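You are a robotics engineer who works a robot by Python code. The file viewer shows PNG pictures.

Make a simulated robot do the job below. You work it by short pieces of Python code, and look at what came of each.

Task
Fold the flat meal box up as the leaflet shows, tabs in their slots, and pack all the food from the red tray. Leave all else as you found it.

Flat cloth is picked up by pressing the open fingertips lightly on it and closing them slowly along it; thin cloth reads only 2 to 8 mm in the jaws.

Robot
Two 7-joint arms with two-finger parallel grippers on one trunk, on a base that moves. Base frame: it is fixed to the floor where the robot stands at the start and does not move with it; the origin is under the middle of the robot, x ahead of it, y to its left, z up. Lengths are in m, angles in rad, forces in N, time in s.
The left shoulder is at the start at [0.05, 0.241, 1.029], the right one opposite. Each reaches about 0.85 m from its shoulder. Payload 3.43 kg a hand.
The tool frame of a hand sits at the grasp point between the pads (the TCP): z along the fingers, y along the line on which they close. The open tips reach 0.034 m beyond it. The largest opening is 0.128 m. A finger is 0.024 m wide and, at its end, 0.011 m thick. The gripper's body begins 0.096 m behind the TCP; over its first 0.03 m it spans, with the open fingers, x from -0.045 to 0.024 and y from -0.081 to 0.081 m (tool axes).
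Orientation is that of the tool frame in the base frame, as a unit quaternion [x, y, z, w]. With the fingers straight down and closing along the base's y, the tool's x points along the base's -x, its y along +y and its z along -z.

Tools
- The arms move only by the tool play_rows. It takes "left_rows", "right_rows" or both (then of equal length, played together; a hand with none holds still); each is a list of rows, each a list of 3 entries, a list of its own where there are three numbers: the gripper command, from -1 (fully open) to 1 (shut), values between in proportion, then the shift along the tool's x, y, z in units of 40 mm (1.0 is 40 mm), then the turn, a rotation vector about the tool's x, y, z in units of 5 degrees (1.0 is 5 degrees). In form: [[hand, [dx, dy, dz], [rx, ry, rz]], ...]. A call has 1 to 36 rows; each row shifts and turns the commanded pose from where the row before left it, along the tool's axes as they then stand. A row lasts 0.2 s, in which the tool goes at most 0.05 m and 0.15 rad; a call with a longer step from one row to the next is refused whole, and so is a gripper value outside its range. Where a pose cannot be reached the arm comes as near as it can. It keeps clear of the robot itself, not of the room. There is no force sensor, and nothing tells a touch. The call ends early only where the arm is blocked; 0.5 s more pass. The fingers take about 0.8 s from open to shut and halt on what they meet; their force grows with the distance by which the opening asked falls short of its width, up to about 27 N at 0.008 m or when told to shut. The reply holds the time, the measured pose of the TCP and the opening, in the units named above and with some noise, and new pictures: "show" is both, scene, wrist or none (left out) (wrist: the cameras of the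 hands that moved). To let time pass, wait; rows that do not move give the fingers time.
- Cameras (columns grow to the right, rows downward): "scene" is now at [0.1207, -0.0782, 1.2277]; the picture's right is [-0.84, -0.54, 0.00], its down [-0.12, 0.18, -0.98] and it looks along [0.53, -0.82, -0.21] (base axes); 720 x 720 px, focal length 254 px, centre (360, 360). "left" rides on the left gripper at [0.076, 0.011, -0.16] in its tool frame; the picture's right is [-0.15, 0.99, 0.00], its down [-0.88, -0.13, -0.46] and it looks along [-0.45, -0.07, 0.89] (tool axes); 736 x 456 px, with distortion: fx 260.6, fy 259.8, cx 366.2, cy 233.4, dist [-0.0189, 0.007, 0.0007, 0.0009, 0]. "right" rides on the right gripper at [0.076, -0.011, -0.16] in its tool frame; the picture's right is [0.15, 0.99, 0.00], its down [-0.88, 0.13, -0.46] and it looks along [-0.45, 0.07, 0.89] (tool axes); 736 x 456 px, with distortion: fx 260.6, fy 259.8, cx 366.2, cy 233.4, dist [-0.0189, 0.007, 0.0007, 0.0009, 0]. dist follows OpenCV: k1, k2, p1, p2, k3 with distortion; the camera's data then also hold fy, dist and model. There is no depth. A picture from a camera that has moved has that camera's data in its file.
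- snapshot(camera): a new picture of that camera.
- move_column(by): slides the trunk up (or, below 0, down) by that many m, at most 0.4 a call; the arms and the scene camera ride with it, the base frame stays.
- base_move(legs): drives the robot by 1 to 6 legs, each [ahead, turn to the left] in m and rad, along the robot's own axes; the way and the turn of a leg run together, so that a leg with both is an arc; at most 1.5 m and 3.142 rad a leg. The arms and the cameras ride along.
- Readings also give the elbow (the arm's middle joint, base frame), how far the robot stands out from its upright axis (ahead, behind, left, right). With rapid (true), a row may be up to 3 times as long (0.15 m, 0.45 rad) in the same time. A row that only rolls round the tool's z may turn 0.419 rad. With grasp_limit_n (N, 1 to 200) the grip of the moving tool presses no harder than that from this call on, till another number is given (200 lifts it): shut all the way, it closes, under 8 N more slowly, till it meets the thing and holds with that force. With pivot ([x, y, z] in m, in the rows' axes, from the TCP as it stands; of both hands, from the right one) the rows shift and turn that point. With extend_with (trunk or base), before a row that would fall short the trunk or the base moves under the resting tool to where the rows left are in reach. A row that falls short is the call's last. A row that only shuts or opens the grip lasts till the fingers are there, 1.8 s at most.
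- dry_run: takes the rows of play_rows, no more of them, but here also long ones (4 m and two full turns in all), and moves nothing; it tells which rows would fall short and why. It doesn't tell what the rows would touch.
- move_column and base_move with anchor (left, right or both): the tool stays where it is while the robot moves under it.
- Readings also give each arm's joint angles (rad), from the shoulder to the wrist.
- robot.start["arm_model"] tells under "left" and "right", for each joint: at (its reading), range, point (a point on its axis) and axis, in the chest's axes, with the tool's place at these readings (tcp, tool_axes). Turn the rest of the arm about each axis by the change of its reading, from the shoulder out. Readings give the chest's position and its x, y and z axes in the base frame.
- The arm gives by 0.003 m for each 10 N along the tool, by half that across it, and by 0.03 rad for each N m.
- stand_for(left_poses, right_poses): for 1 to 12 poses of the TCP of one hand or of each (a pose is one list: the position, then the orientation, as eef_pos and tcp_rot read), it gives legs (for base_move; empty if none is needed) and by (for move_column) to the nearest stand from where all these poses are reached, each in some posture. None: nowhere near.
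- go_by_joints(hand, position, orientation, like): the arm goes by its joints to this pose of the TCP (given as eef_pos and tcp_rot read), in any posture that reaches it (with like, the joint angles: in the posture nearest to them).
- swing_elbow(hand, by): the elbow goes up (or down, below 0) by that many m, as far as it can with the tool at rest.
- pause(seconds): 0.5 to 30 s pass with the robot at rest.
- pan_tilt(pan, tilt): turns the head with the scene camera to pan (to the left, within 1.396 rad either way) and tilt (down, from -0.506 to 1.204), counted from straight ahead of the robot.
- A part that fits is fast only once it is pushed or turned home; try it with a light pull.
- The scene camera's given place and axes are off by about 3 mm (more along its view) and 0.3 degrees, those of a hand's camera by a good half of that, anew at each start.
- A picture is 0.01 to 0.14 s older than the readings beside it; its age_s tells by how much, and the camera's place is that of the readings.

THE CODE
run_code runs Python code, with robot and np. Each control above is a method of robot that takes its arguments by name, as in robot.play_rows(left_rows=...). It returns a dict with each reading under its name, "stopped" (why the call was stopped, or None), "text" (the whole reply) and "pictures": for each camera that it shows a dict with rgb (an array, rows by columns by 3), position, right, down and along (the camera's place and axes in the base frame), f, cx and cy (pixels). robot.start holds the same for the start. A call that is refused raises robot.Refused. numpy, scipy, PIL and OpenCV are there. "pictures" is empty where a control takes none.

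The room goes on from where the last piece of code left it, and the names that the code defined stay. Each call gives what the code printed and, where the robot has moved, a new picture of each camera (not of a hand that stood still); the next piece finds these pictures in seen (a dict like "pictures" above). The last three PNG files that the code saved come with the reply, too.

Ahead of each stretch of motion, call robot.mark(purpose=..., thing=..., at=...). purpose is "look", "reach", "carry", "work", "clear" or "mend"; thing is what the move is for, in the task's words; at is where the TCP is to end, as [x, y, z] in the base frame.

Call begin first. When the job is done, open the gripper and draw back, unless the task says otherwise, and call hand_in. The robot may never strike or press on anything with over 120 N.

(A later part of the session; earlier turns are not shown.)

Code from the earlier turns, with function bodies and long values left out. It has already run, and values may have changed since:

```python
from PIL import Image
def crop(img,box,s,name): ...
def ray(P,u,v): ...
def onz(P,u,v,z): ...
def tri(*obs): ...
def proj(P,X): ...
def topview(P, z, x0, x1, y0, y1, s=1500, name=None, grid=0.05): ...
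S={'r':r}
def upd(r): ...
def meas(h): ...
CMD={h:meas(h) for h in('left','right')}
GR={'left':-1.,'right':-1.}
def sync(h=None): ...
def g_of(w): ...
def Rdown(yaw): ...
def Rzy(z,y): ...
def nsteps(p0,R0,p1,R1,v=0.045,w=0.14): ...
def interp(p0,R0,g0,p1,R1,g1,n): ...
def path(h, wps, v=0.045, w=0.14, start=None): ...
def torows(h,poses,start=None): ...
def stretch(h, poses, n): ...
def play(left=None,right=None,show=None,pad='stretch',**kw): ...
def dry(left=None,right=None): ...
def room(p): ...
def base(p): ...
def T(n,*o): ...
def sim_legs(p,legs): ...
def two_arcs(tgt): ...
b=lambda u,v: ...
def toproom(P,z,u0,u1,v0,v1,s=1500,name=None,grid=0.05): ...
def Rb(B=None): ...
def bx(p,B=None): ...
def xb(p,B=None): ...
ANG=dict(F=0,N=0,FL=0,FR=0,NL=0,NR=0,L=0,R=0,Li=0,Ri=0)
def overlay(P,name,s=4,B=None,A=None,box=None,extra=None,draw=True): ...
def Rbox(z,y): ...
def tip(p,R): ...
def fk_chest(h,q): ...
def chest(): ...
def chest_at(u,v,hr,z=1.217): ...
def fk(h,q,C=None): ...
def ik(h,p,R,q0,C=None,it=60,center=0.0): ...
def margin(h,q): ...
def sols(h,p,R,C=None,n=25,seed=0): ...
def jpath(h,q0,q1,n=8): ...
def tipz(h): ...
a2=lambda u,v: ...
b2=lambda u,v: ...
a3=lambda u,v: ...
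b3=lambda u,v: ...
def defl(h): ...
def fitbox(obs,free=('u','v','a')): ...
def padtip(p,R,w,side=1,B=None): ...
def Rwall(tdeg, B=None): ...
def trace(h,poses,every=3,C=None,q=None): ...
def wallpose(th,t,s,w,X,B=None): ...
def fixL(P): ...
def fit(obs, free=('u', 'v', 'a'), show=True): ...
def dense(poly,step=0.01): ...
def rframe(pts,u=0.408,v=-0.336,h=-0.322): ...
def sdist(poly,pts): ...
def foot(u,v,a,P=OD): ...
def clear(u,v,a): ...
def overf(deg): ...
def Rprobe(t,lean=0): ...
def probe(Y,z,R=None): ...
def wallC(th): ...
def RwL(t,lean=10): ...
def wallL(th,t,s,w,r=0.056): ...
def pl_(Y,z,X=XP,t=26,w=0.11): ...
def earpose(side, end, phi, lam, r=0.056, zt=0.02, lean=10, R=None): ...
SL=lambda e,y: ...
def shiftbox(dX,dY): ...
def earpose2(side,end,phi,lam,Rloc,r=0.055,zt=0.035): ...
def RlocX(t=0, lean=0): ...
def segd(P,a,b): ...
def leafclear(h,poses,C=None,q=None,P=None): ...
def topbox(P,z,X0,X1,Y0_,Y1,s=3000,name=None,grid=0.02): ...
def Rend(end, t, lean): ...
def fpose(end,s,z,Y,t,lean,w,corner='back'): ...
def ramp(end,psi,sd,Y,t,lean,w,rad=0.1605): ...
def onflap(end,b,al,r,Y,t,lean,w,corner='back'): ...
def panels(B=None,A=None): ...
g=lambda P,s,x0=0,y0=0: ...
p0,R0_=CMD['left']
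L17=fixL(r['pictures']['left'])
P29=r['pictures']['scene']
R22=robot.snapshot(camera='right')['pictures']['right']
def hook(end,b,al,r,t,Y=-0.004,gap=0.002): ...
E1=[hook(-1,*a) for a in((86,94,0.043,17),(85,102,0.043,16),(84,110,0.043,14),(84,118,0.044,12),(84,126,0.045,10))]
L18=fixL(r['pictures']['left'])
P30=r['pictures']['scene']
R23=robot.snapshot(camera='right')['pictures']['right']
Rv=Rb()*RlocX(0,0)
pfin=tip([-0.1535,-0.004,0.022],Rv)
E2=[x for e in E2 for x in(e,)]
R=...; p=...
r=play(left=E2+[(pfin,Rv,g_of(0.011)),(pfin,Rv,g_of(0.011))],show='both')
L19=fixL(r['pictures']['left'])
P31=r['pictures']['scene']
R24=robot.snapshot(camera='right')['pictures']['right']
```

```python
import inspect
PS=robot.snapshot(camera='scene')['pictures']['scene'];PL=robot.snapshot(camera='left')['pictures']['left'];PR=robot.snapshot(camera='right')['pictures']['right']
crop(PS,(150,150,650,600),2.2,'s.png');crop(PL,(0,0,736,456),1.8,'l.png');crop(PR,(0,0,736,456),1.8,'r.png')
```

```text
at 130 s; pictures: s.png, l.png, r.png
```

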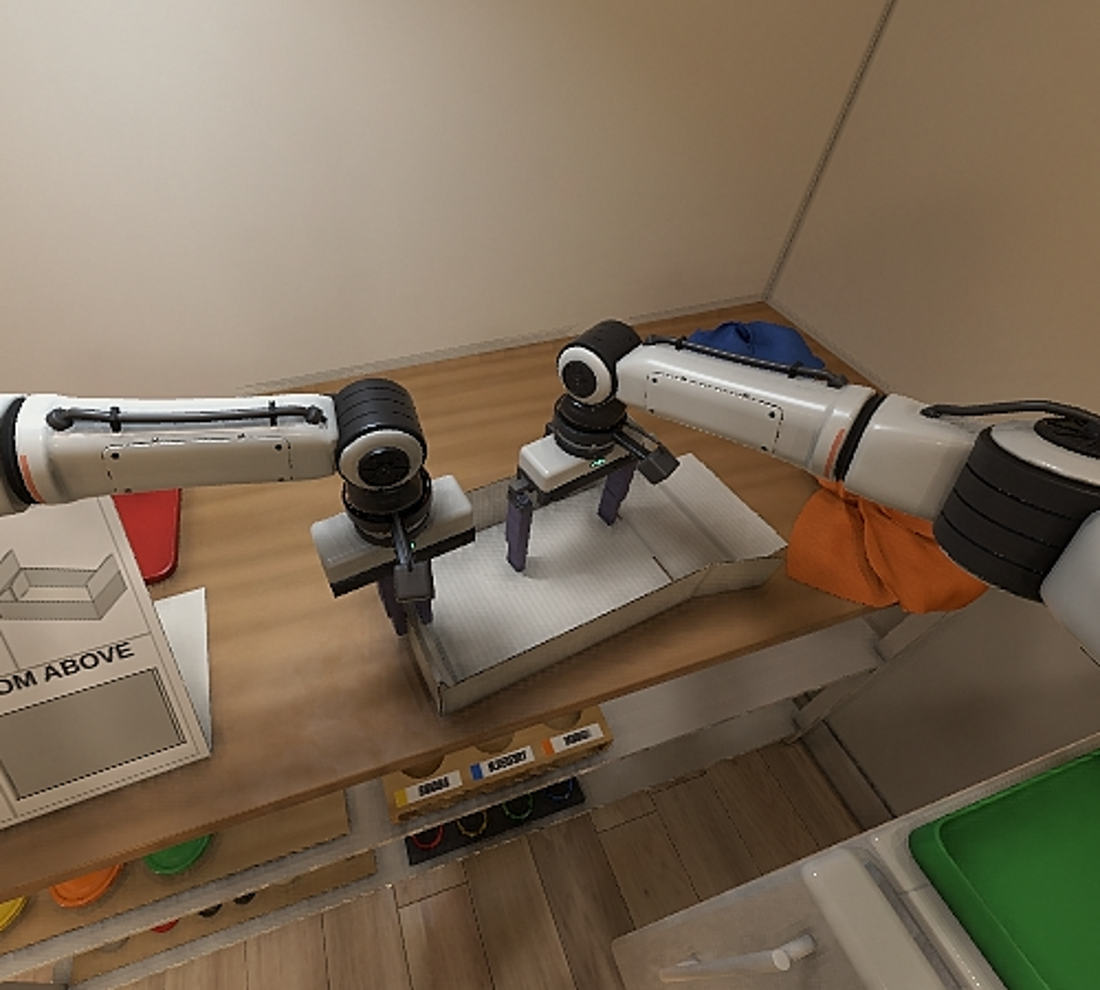

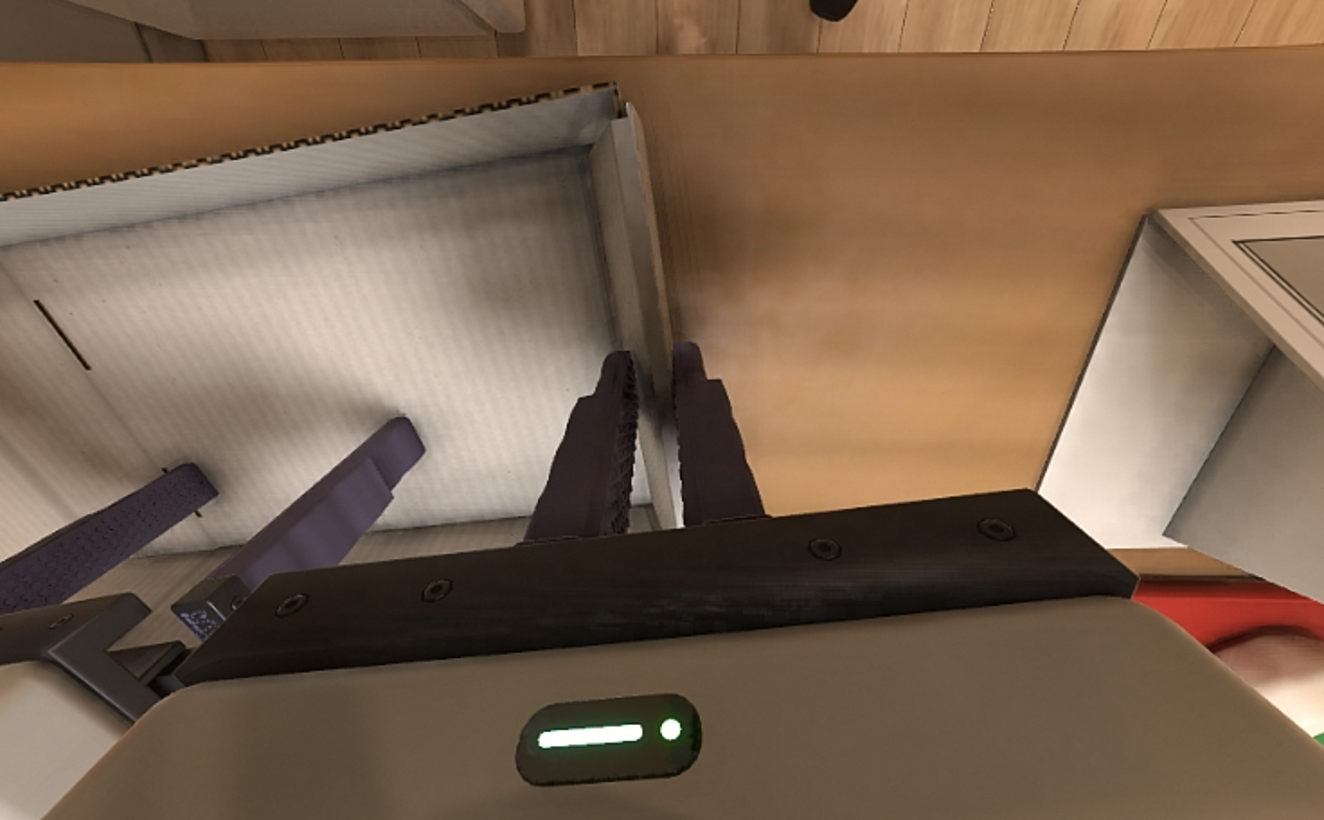

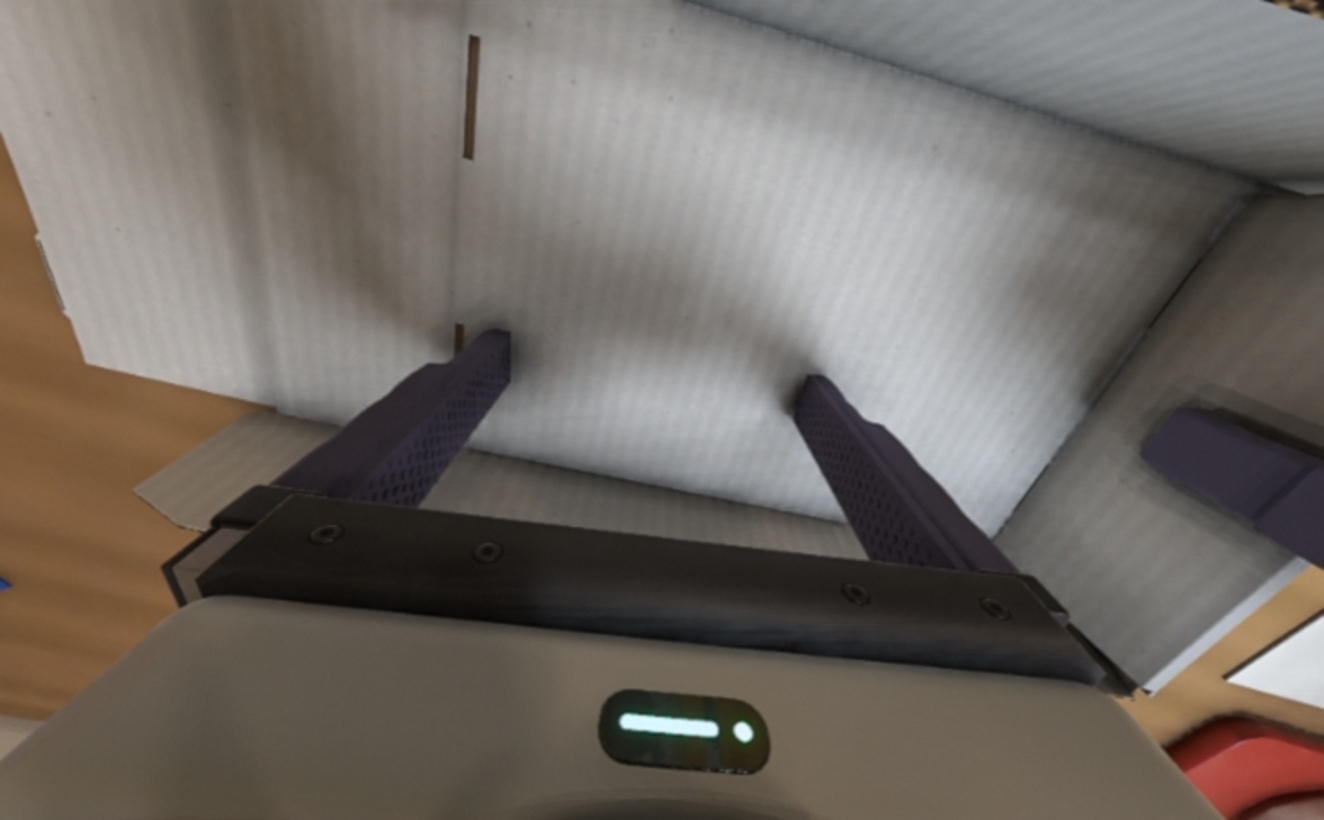

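```python
fixL(PL)
crop(PL,(300,30,420,300),4.5,'l.png');crop(PR,(520,70,736,400),3.6,'r.png');crop(PS,(310,400,400,490),10,'s.png')
print(S['r']['text'][:1500])
print(xb(meas('left')[0]),xb(CMD['left'][0]))
```

```text
t: 130.4
left_eef_pos: [0.7815, -0.522, 0.8669]
left_tcp_rot: [0.0, 1.0, -0.012, 0.002]
left_width: 0.0166
left_joint angles: [1.368, 0.379, -1.691, 1.663, 1.358, -1.372, 1.752]
left_elbow: [0.8167, -0.2209, 1.1593]
right_eef_pos: [0.8175, -0.7355, 0.8348]
right_tcp_rot: [-0.044, 0.999, 0.0, 0.004]
right_width: 0.128
right_joint angles: [1.279, 0.325, -1.559, 1.094, 1.358, -1.368, 0.264]
right_elbow: [0.535, -0.8212, 1.135]
left joints allow a turn about the tool's z of: [4.712, -1.222]
trunk travel left (down, up): [-0.389, 0.012]
robot x, y, heading: [0.3669, -0.3808, -0.437]
stands out: [0.611, 0.28, 0.396, 0.384]
chest position: [0.3649, -0.3839, 1.2196]
chest axes: [[0.9059, -0.4236, 0.0019], [0.4236, 0.9059, 0.0005], [-0.0019, 0.0004, 1.0]]
head pan, tilt: [-0.002, 0.799]
[-0.148  -0.0025  0.0654] [-0.1535 -0.004   0.056 ]
at 130 s; pictures: l.png, r.png, s.png
```

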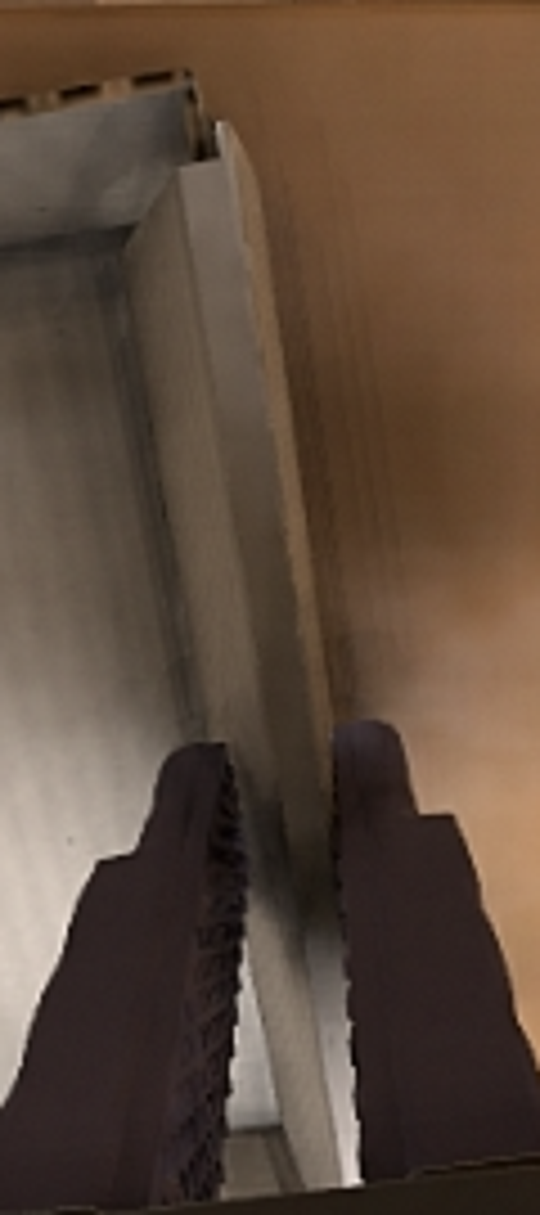

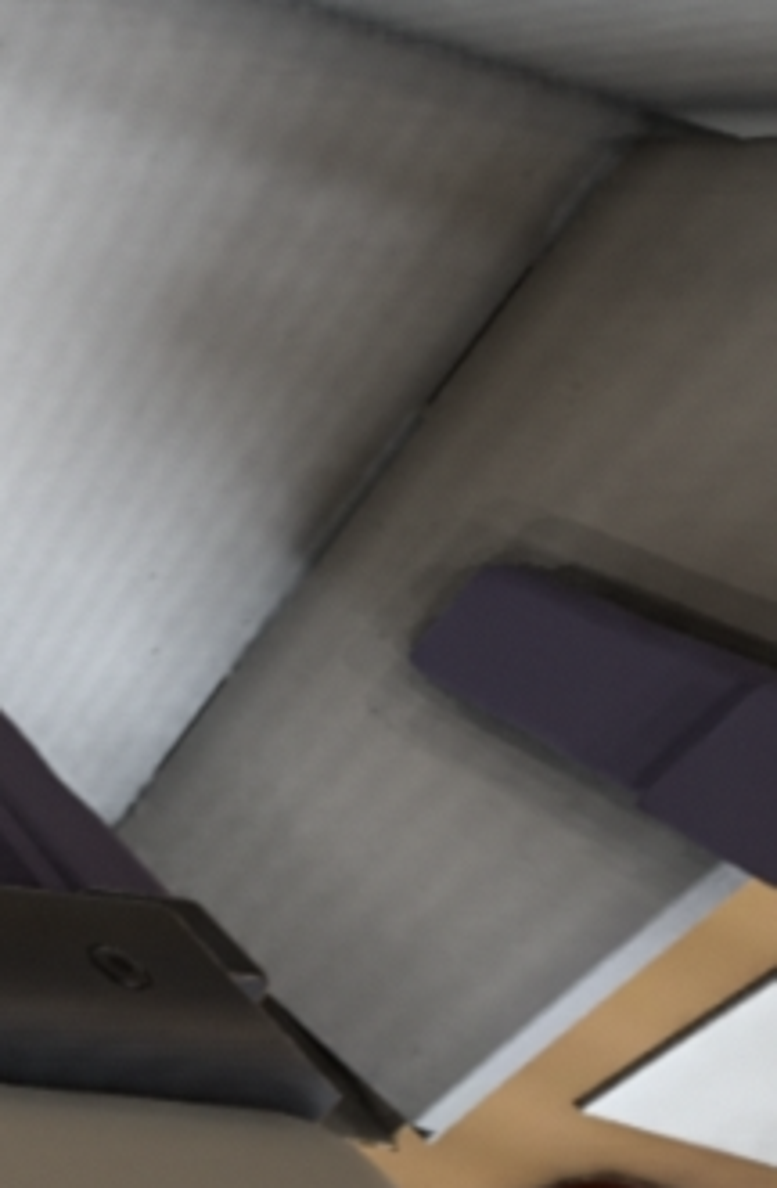

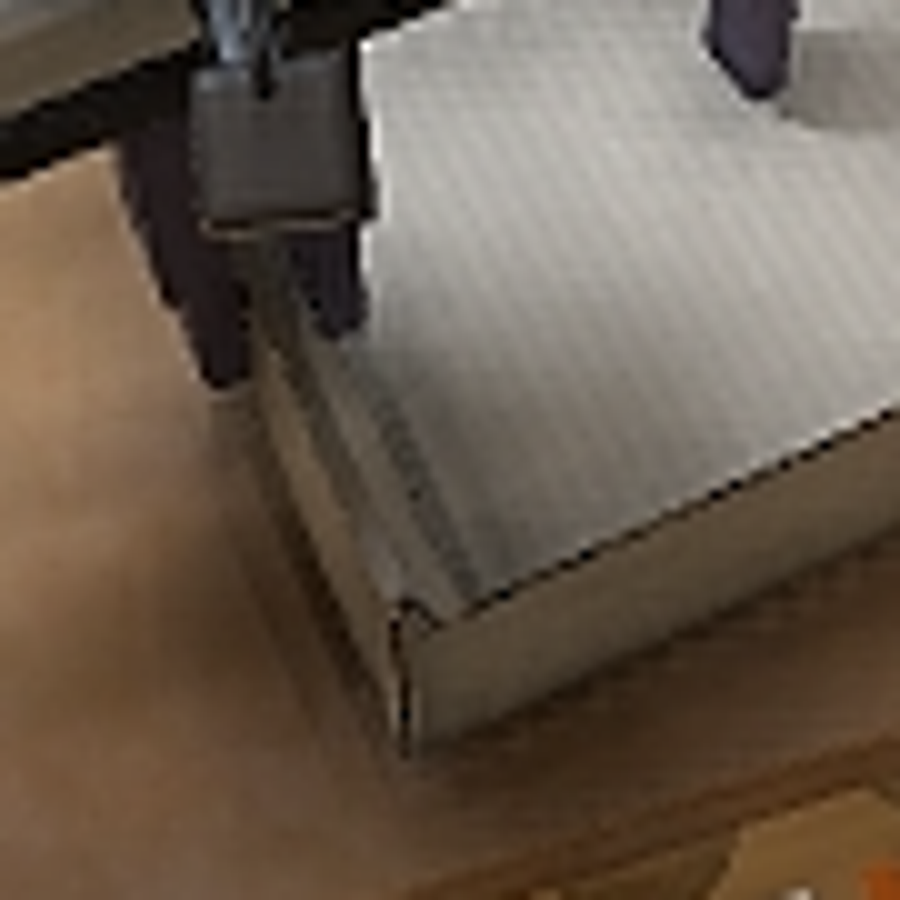

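```python
R0=CMD['left'][1]
p1=bx([-0.1505,-0.003,0.0655]);p2=bx([-0.152,-0.003,0.068])
robot.mark(purpose='work',thing='left inner wall of the meal box',at=list(map(float,p2)))
L=[(p1,R0,GR['left']),(p1,R0,GR['left']),(p2,R0,1.0),(p2,R0,1.0),(p2,R0,1.0)]
r=play(left=L)
print(r['text'][:300]);print(xb(meas('left')[0]))
PS=robot.snapshot(camera='scene')['pictures']['scene'];PL=fixL(robot.snapshot(camera='left')['pictures']['left']);PR=robot.snapshot(camera='right')['pictures']['right']
crop(PL,(300,30,420,300),4.5,'l.png');crop(PR,(520,70,736,400),3.6,'r.png');crop(PS,(310,400,400,490),10,'s.png')
```

```text
left at [ 0.7823 -0.5166  0.8694] err [ 1.3  1.4 -0.1] mm [ 0.  -0.1  0.1] deg w 0.0058 q [1.375, 0.375, -1.691, 1.665, 1.368, -1.401, 1.759]
t: 132.0
left_eef_pos: [0.7823, -0.5166, 0.8694]
left_tcp_rot: [-0.003, 1.0, 0.0, 0.001]
left_width: 0.0058
left_joint angles: [1.375, 0.375, -1.691, 1.665, 1.368, -1.401, 1.759]
left_elbow: [0.8161, -0.2225, 1.1608]
right_eef_pos: [0.819, -0.7348, 0.8355]
right_tcp_rot: [-0.044, 0.999, -0.001, 0.00
[-0.1534 -0.0017  0.0679]
at 132 s; pictures: scene, left, l.png, r.png, s.png
```

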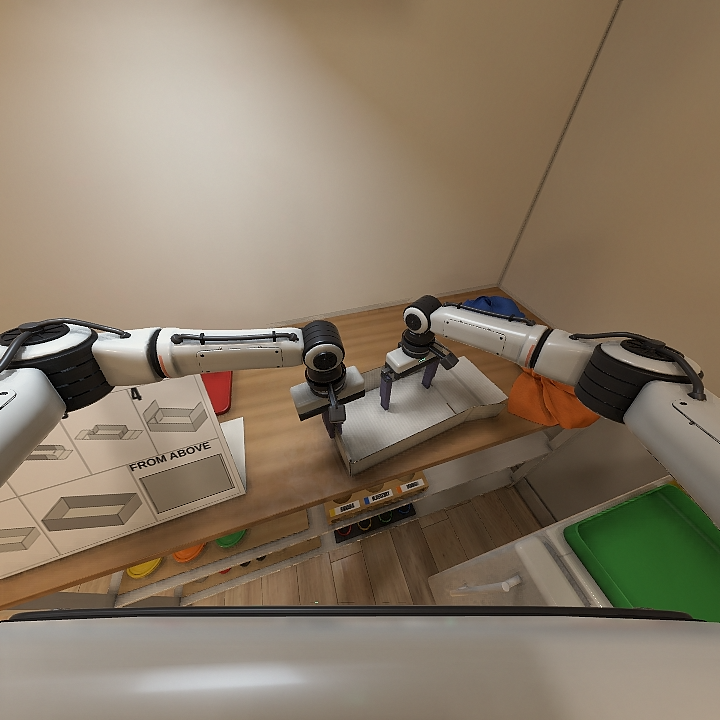

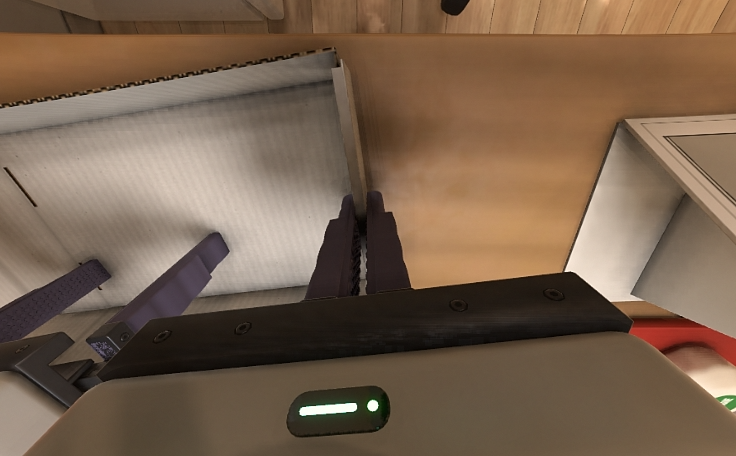

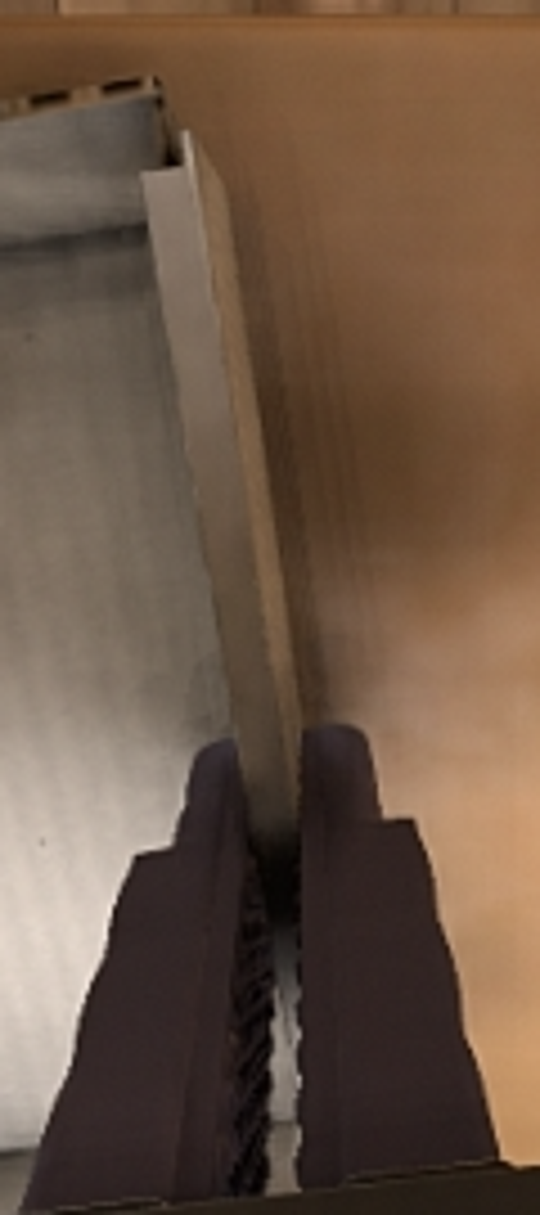

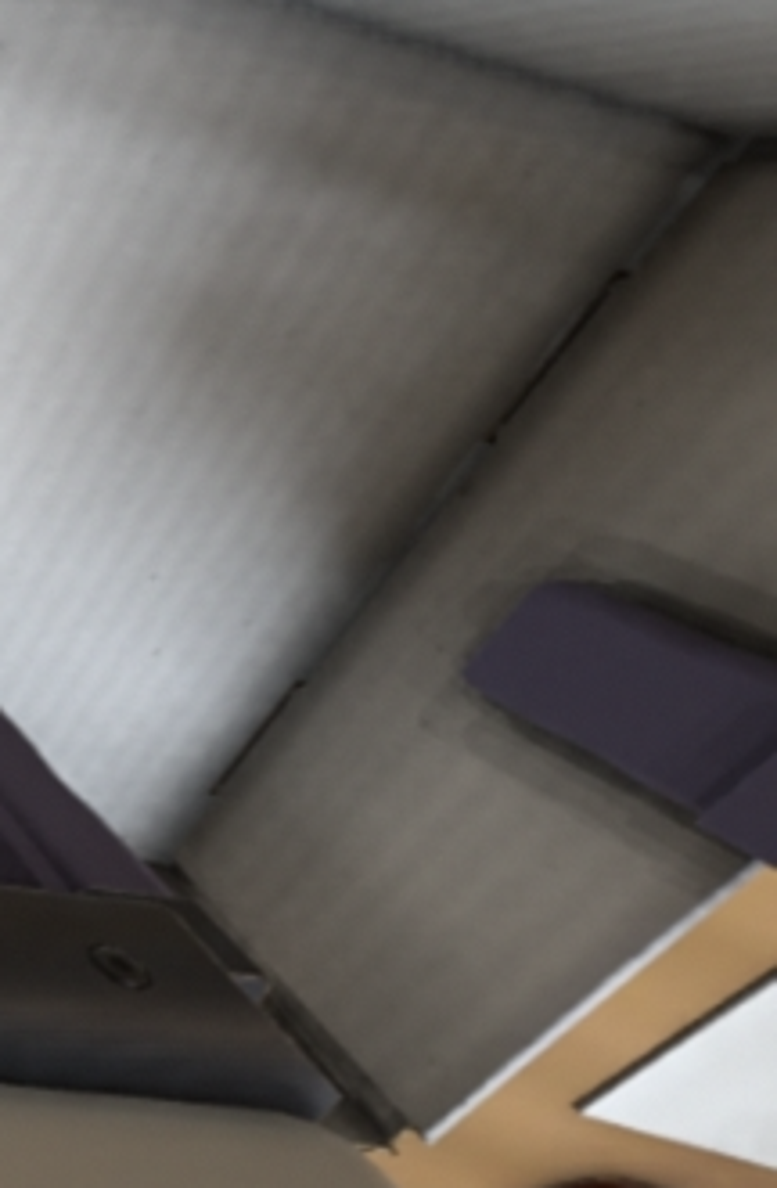

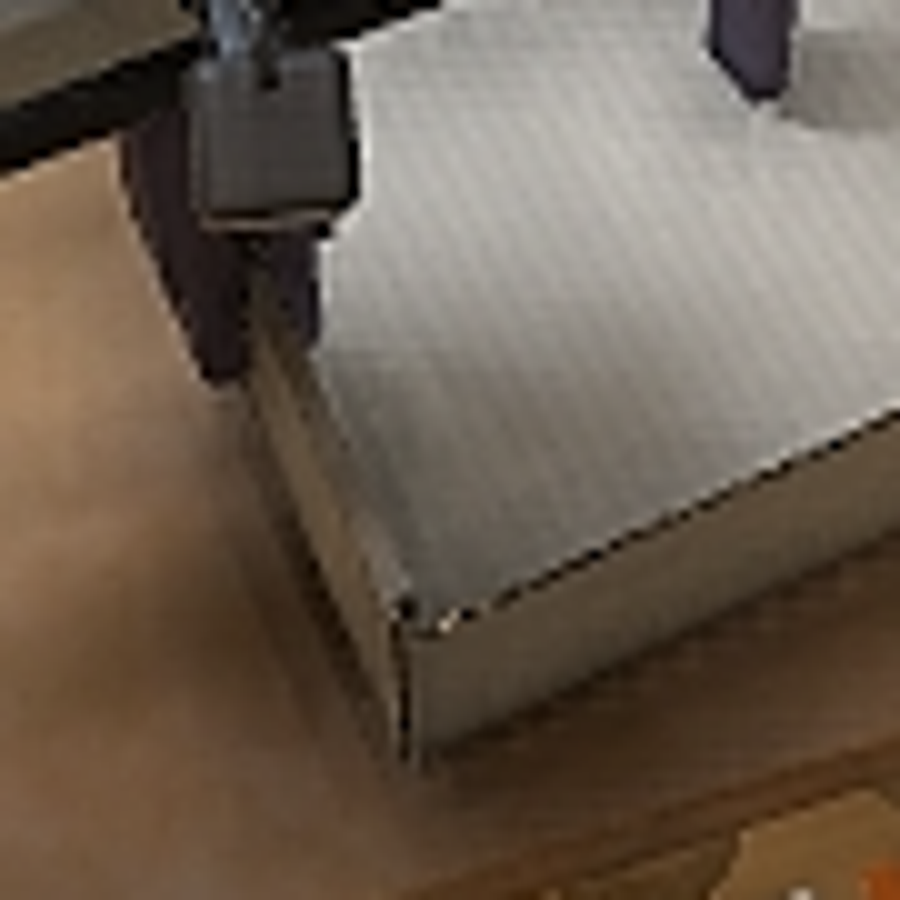

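```python
print(r['text']);print(r.keys())
crop(PR,(640,130,710,210),12,'r.png');crop(PR,(560,240,630,320),12,'r2.png')
```

```text
t: 132.0
left_eef_pos: [0.7823, -0.5166, 0.8694]
left_tcp_rot: [-0.003, 1.0, 0.0, 0.001]
left_width: 0.0058
left_joint angles: [1.375, 0.375, -1.691, 1.665, 1.368, -1.401, 1.759]
left_elbow: [0.8161, -0.2225, 1.1608]
right_eef_pos: [0.819, -0.7348, 0.8355]
right_tcp_rot: [-0.044, 0.999, -0.001, 0.002]
right_width: 0.128
right_joint angles: [1.279, 0.326, -1.559, 1.098, 1.36, -1.372, 0.265]
right_elbow: [0.5365, -0.8196, 1.1346]
left joints allow a turn about the tool's z of: [4.712, -1.222]
trunk travel left (down, up): [-0.389, 0.012]
robot x, y, heading: [0.3669, -0.3807, -0.435]
stands out: [0.611, 0.28, 0.396, 0.384]
chest position: [0.3653, -0.3838, 1.2206]
chest axes: [[0.906, -0.4233, 0.0008], [0.4233, 0.906, -0.0004], [-0.0006, 0.0007, 1.0]]
head pan, tilt: [-0.002, 0.799]
dict_keys(['stopped', 'text', 't', 'left_eef_pos', 'left_tcp_rot', 'left_width', 'left_joint angles', 'left_elbow', 'right_eef_pos', 'right_tcp_rot', 'right_width', 'right_joint angles', 'right_elbow', "left joints allow a turn about the tool's z of", 'trunk travel left (down, up)', 'robot x, y, heading', 'stands out', 'chest position', 'chest axes', 'head pan, tilt', 'pictures'])
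at 132 s; pictures: r.png, r2.png
```

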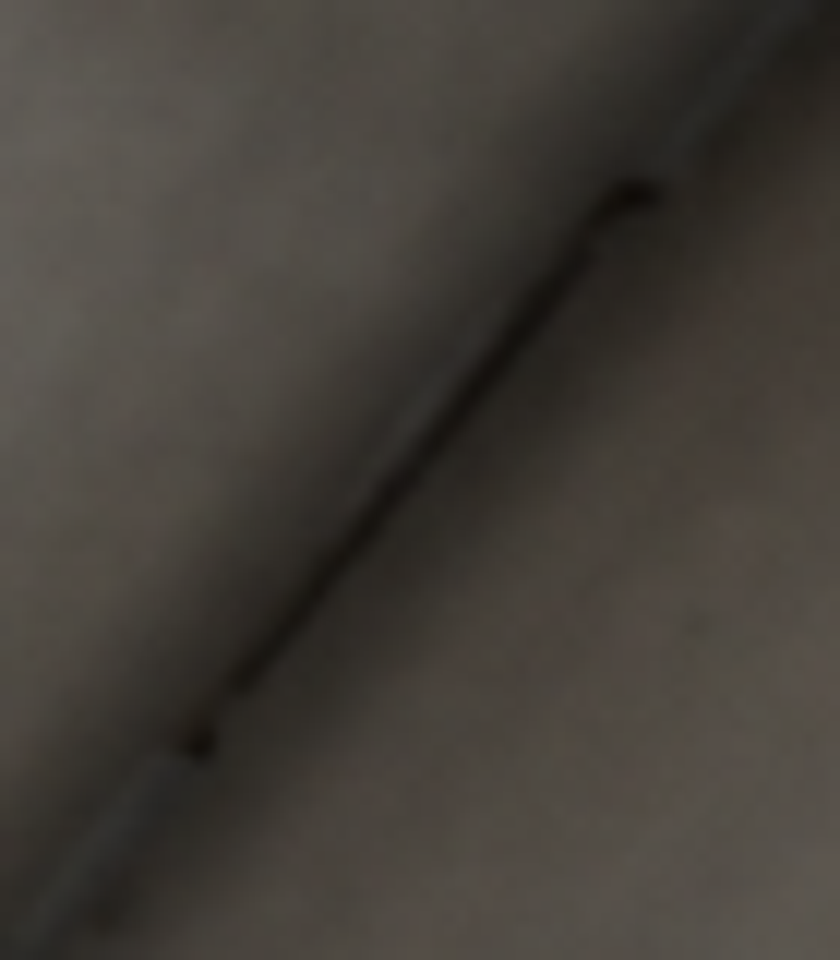

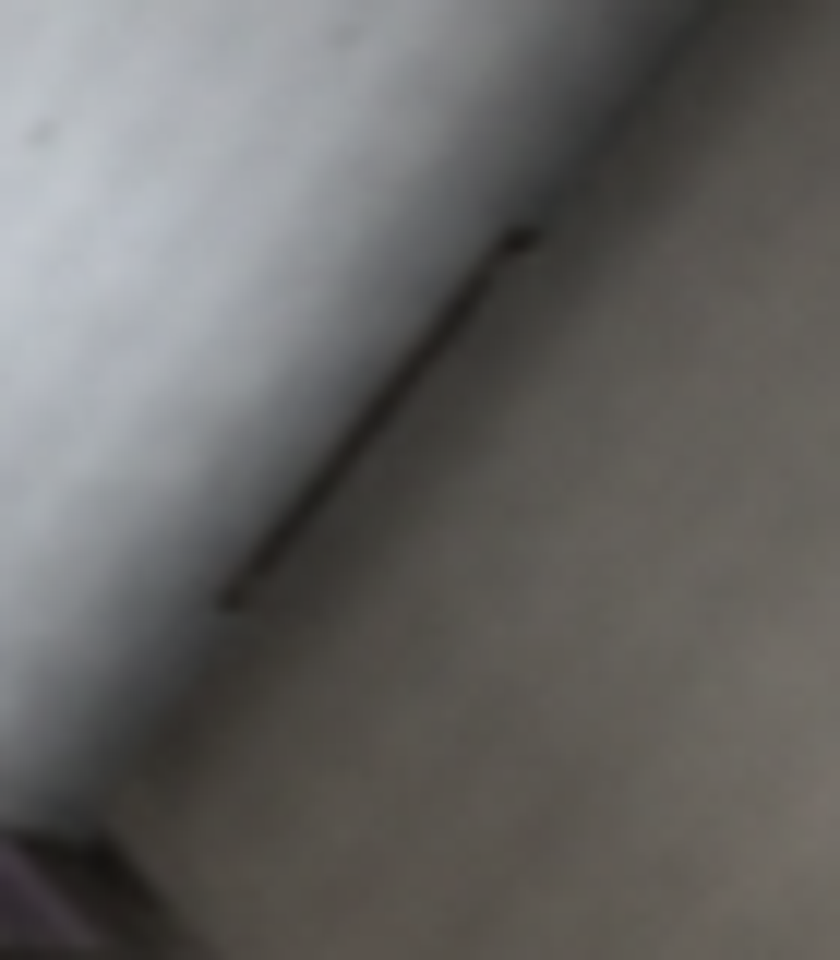

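```python
p3=bx([-0.153,-0.002,0.0605])
robot.mark(purpose='work',thing='left inner wall of the meal box, tabs into slots',at=list(map(float,p3)))
L=path('left',[(p3,R0,1.0)],v=0.004)+[(p3,R0,1.0)]
r=play(left=L)
print(r['text'][:120],'...',r['text'][-200:]);print(xb(meas('left')[0]))
PR0=PR
PS=robot.snapshot(camera='scene')['pictures']['scene'];PL=fixL(robot.snapshot(camera='left')['pictures']['left']);PR=robot.snapshot(camera='right')['pictures']['right']
def side(ims,name):
    W=sum(i.width for i in ims)+10*len(ims);H=max(i.height for i in ims);o=Image.new('RGB',(W,H));x=0
    for i in ims: o.paste(i,(x,0));x+=i.width+10
    o.save(name)
def cr(P,box,s,gain=1.0):
    im=Image.fromarray(np.clip(np.asarray(P['rgb']).astype(float)*gain,0,255).astype('uint8')).crop(box);return im.resize((int(im.width*s),int(im.height*s)),Image.BICUBIC)
side([cr(PR0,(560,90,736,400),3.6,1.8),cr(PR,(560,90,736,400),3.6,1.8)],'r.png');crop(PL,(300,30,420,300),4.5,'l.png')
```

```text
left at [ 0.7823 -0.5168  0.8692] err [0.3 0.2 7.2] mm [ 0.  -0.1 -0.1] deg w 0.0058 q [1.389, 0.372, -1.709, 1.66, 1.382, -1.388, 1.756]
t: 132.7
left_eef_pos: [0.7823, -0.5168, 0.8692]
left_tcp_rot: [-0.001, 1.0, 0.0, 0.001]
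left_width: 0.0058
left_joint a ... ds out: [0.611, 0.28, 0.395, 0.384]
chest position: [0.3663, -0.3833, 1.2189]
chest axes: [[0.9059, -0.4234, 0.0021], [0.4234, 0.9059, -0.0002], [-0.0018, 0.0011, 1.0]]
head pan, tilt: [-0.002, 0.799]
[-0.1532 -0.0017  0.0677]
at 133 s; pictures: scene, r.png, l.png
```

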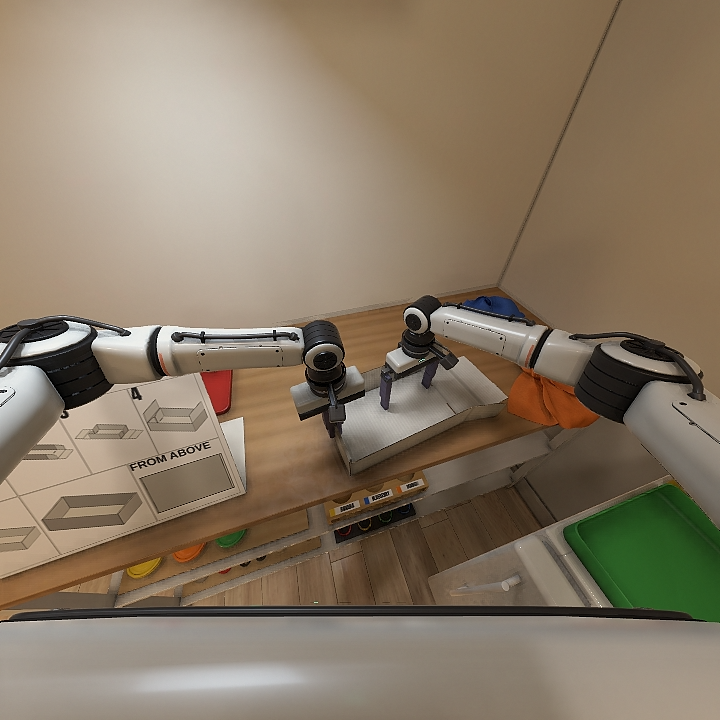

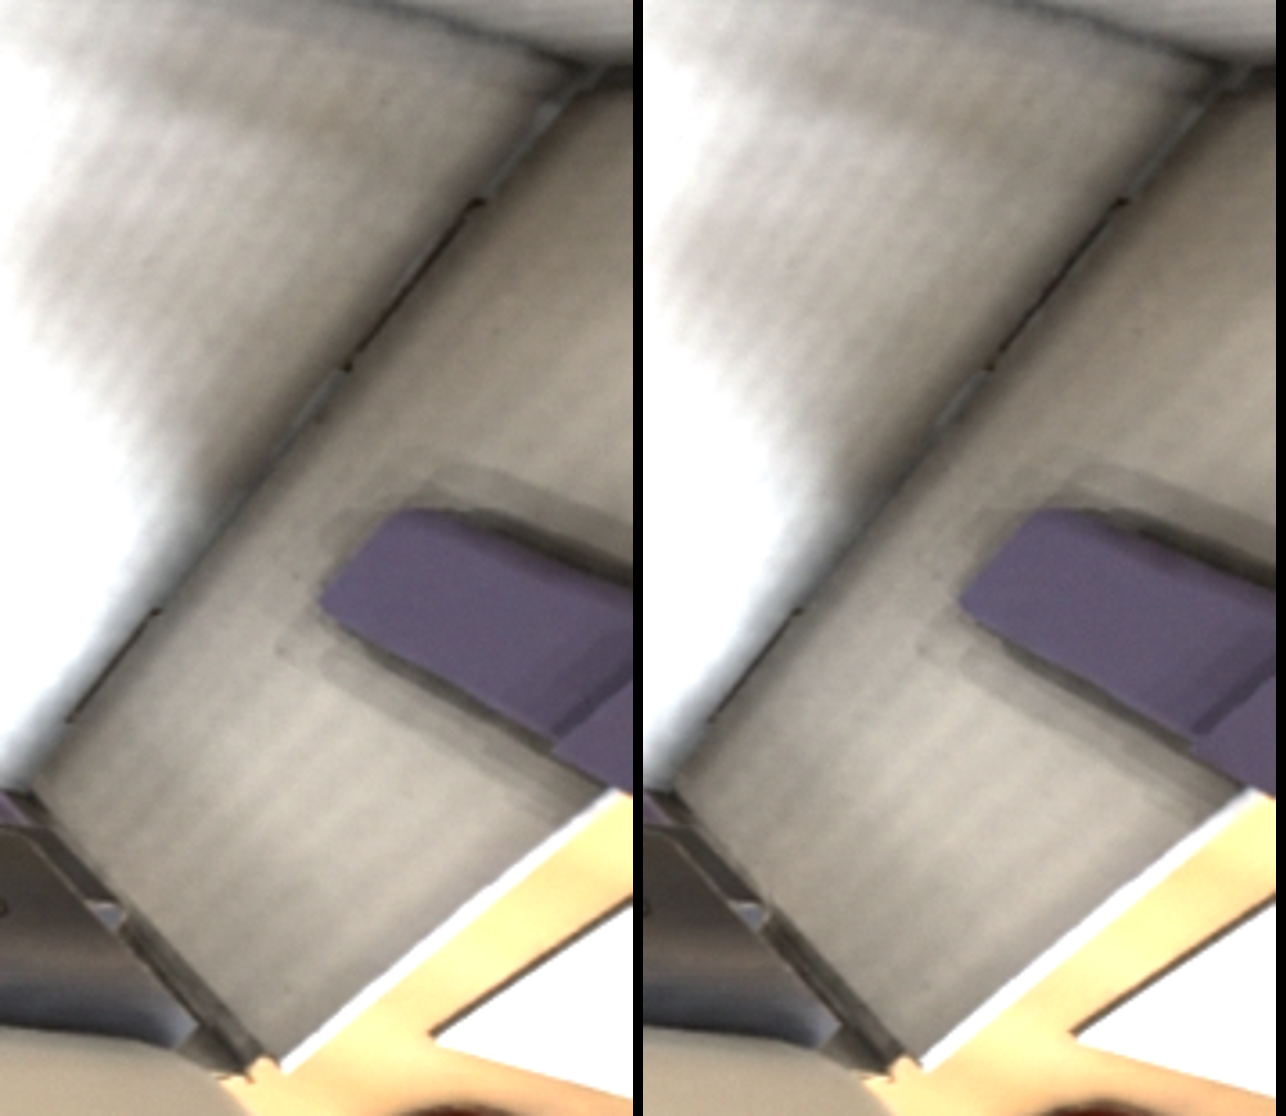

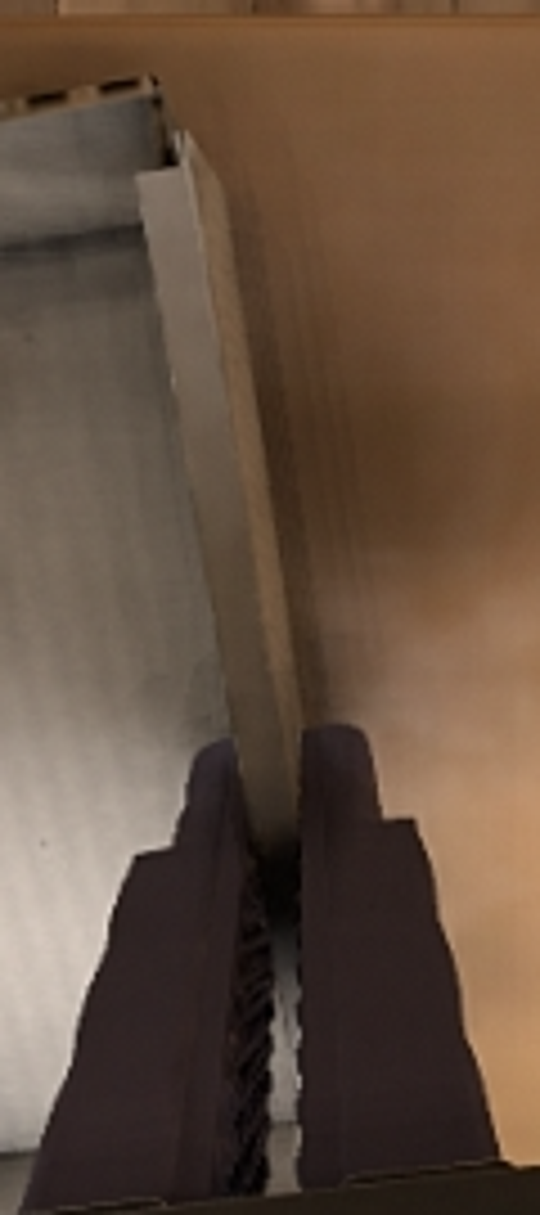

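```python
p4=bx([-0.150,-0.002,0.0675]);p4a=bx([-0.153,-0.002,0.0675])
robot.mark(purpose='work',thing='check that the left tabs hold',at=list(map(float,p4)))
L=[(p4a,R0,1.0),(p4a,R0,g_of(0.012)),(p4,R0,g_of(0.022)),(p4,R0,g_of(0.022)),(p4,R0,g_of(0.022))]
r=play(left=L)
print(r['text'][:120],'...',r['text'][-200:]);print(xb(meas('left')[0]))
PR0=PR
PS=robot.snapshot(camera='scene')['pictures']['scene'];PL=fixL(robot.snapshot(camera='left')['pictures']['left']);PR=robot.snapshot(camera='right')['pictures']['right']
side([cr(PR0,(560,90,736,400),3.6,1.8),cr(PR,(560,90,736,400),3.6,1.8)],'r.png');crop(PL,(300,30,420,300),4.5,'l.png')
```

```text
left at [ 0.7824 -0.5207  0.8676] err [ 0.4 -0.7 -1.4] mm [ 0.1 -0.2 -0.1] deg w 0.0221 q [1.388, 0.361, -1.705, 1.649, 1.381, -1.389, 1.756]
t: 134.5
left_eef_pos: [0.7824, -0.5207, 0.8676]
left_tcp_rot: [-0.001, 1.0, 0.001, 0.002]
left_width: 0.0221
left_joint ... ands out: [0.611, 0.28, 0.392, 0.384]
chest position: [0.3655, -0.3845, 1.22]
chest axes: [[0.9059, -0.4235, 0.0007], [0.4235, 0.9059, -0.0003], [-0.0006, 0.0006, 1.0]]
head pan, tilt: [-0.002, 0.799]
[-0.1493 -0.0016  0.0661]
at 135 s; pictures: scene, left, r.png, l.png
```

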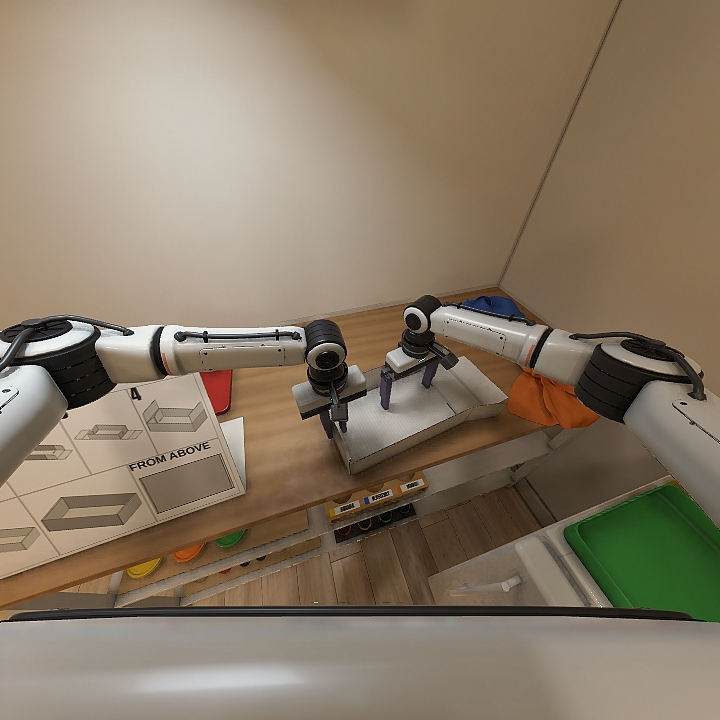

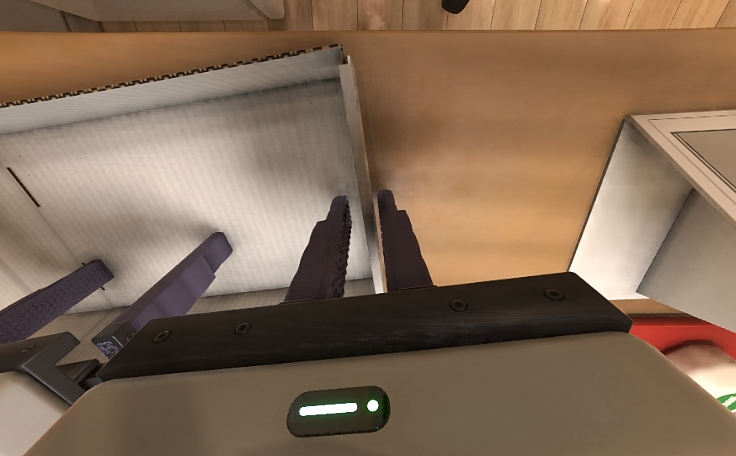

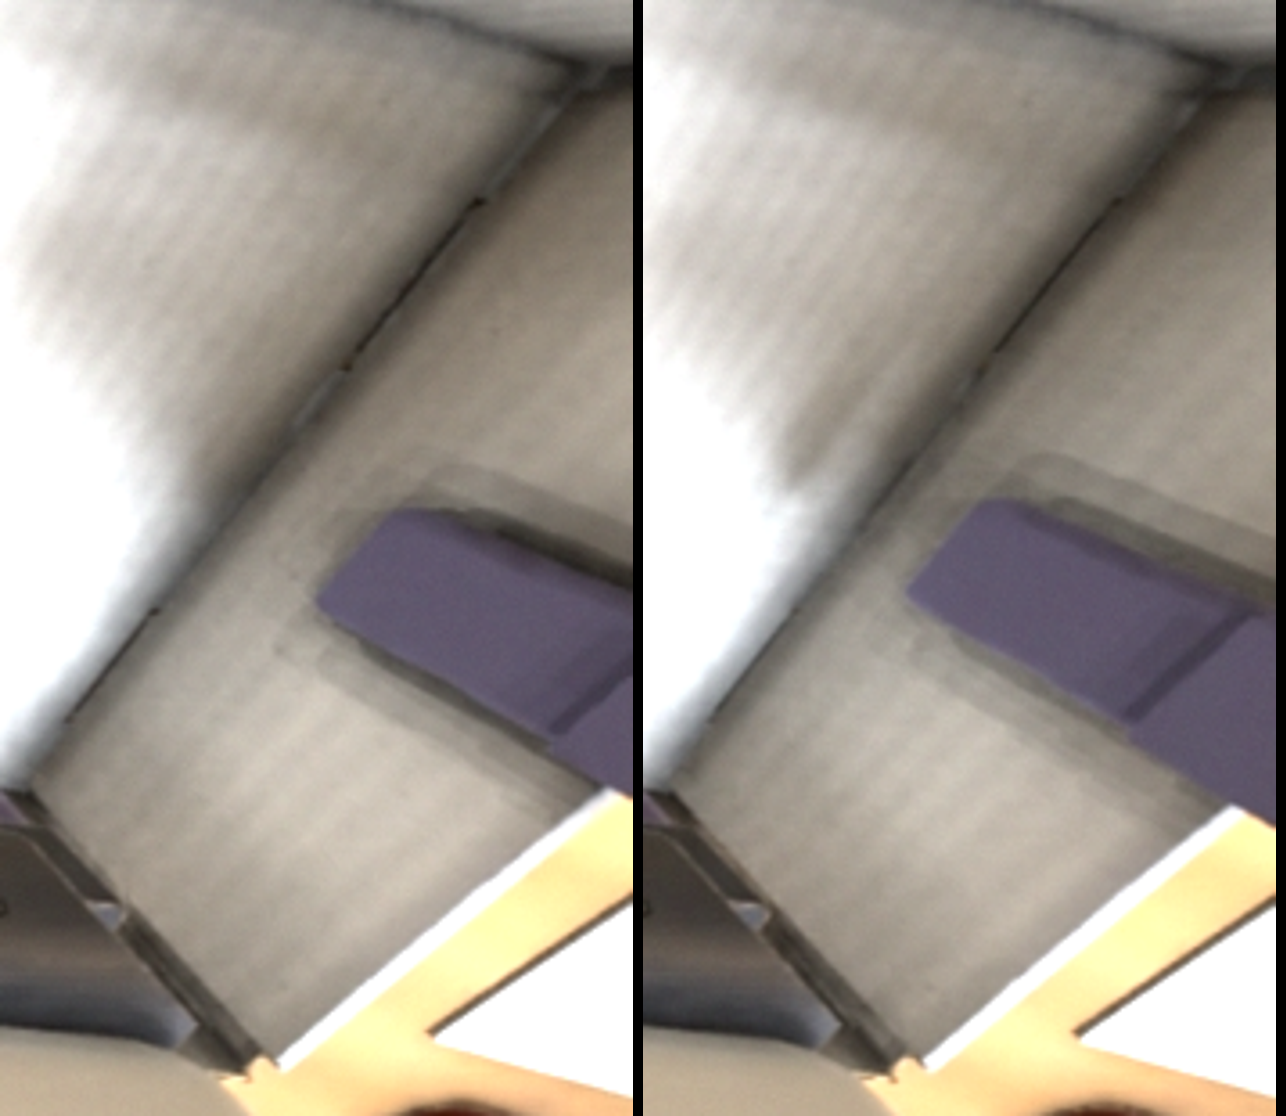

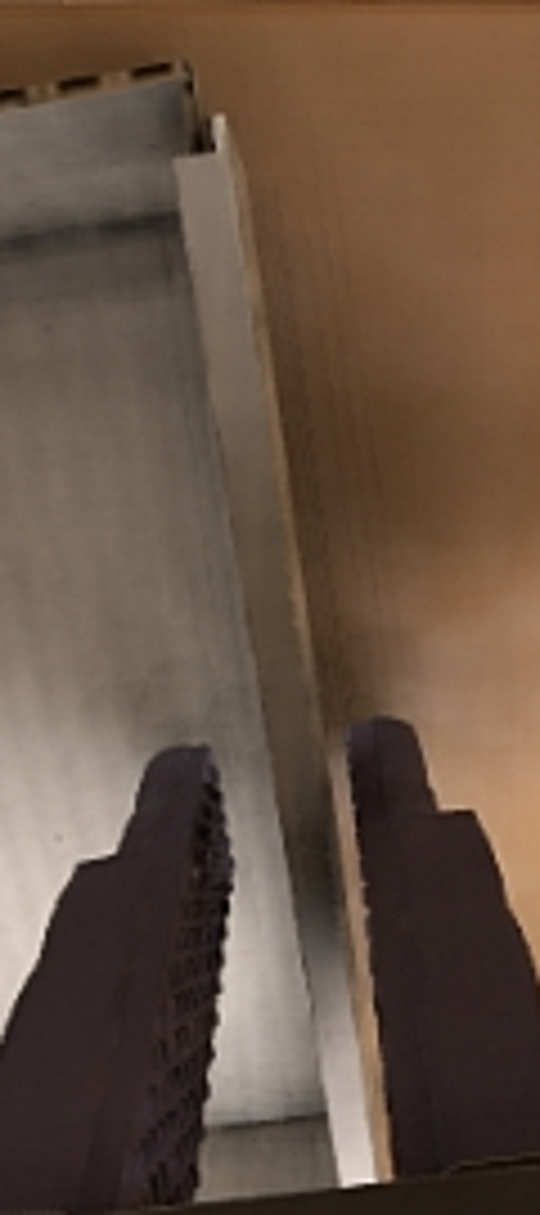

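```python
gs=overlay(PS,'s.png',s=6,box=(320,330,560,490));gr=overlay(PR,'r.png',s=1.75,box=(0,0,736,456));gl=overlay(PL,'l.png',s=2.8,box=(0,20,420,340))
```

```text
s.png box (320, 330, 560, 490) scale 5.417
r.png box (0, 0, 736, 456) scale 1.75
l.png box (0, 20, 420, 340) scale 2.8
at 135 s; pictures: s.png, r.png, l.png
```

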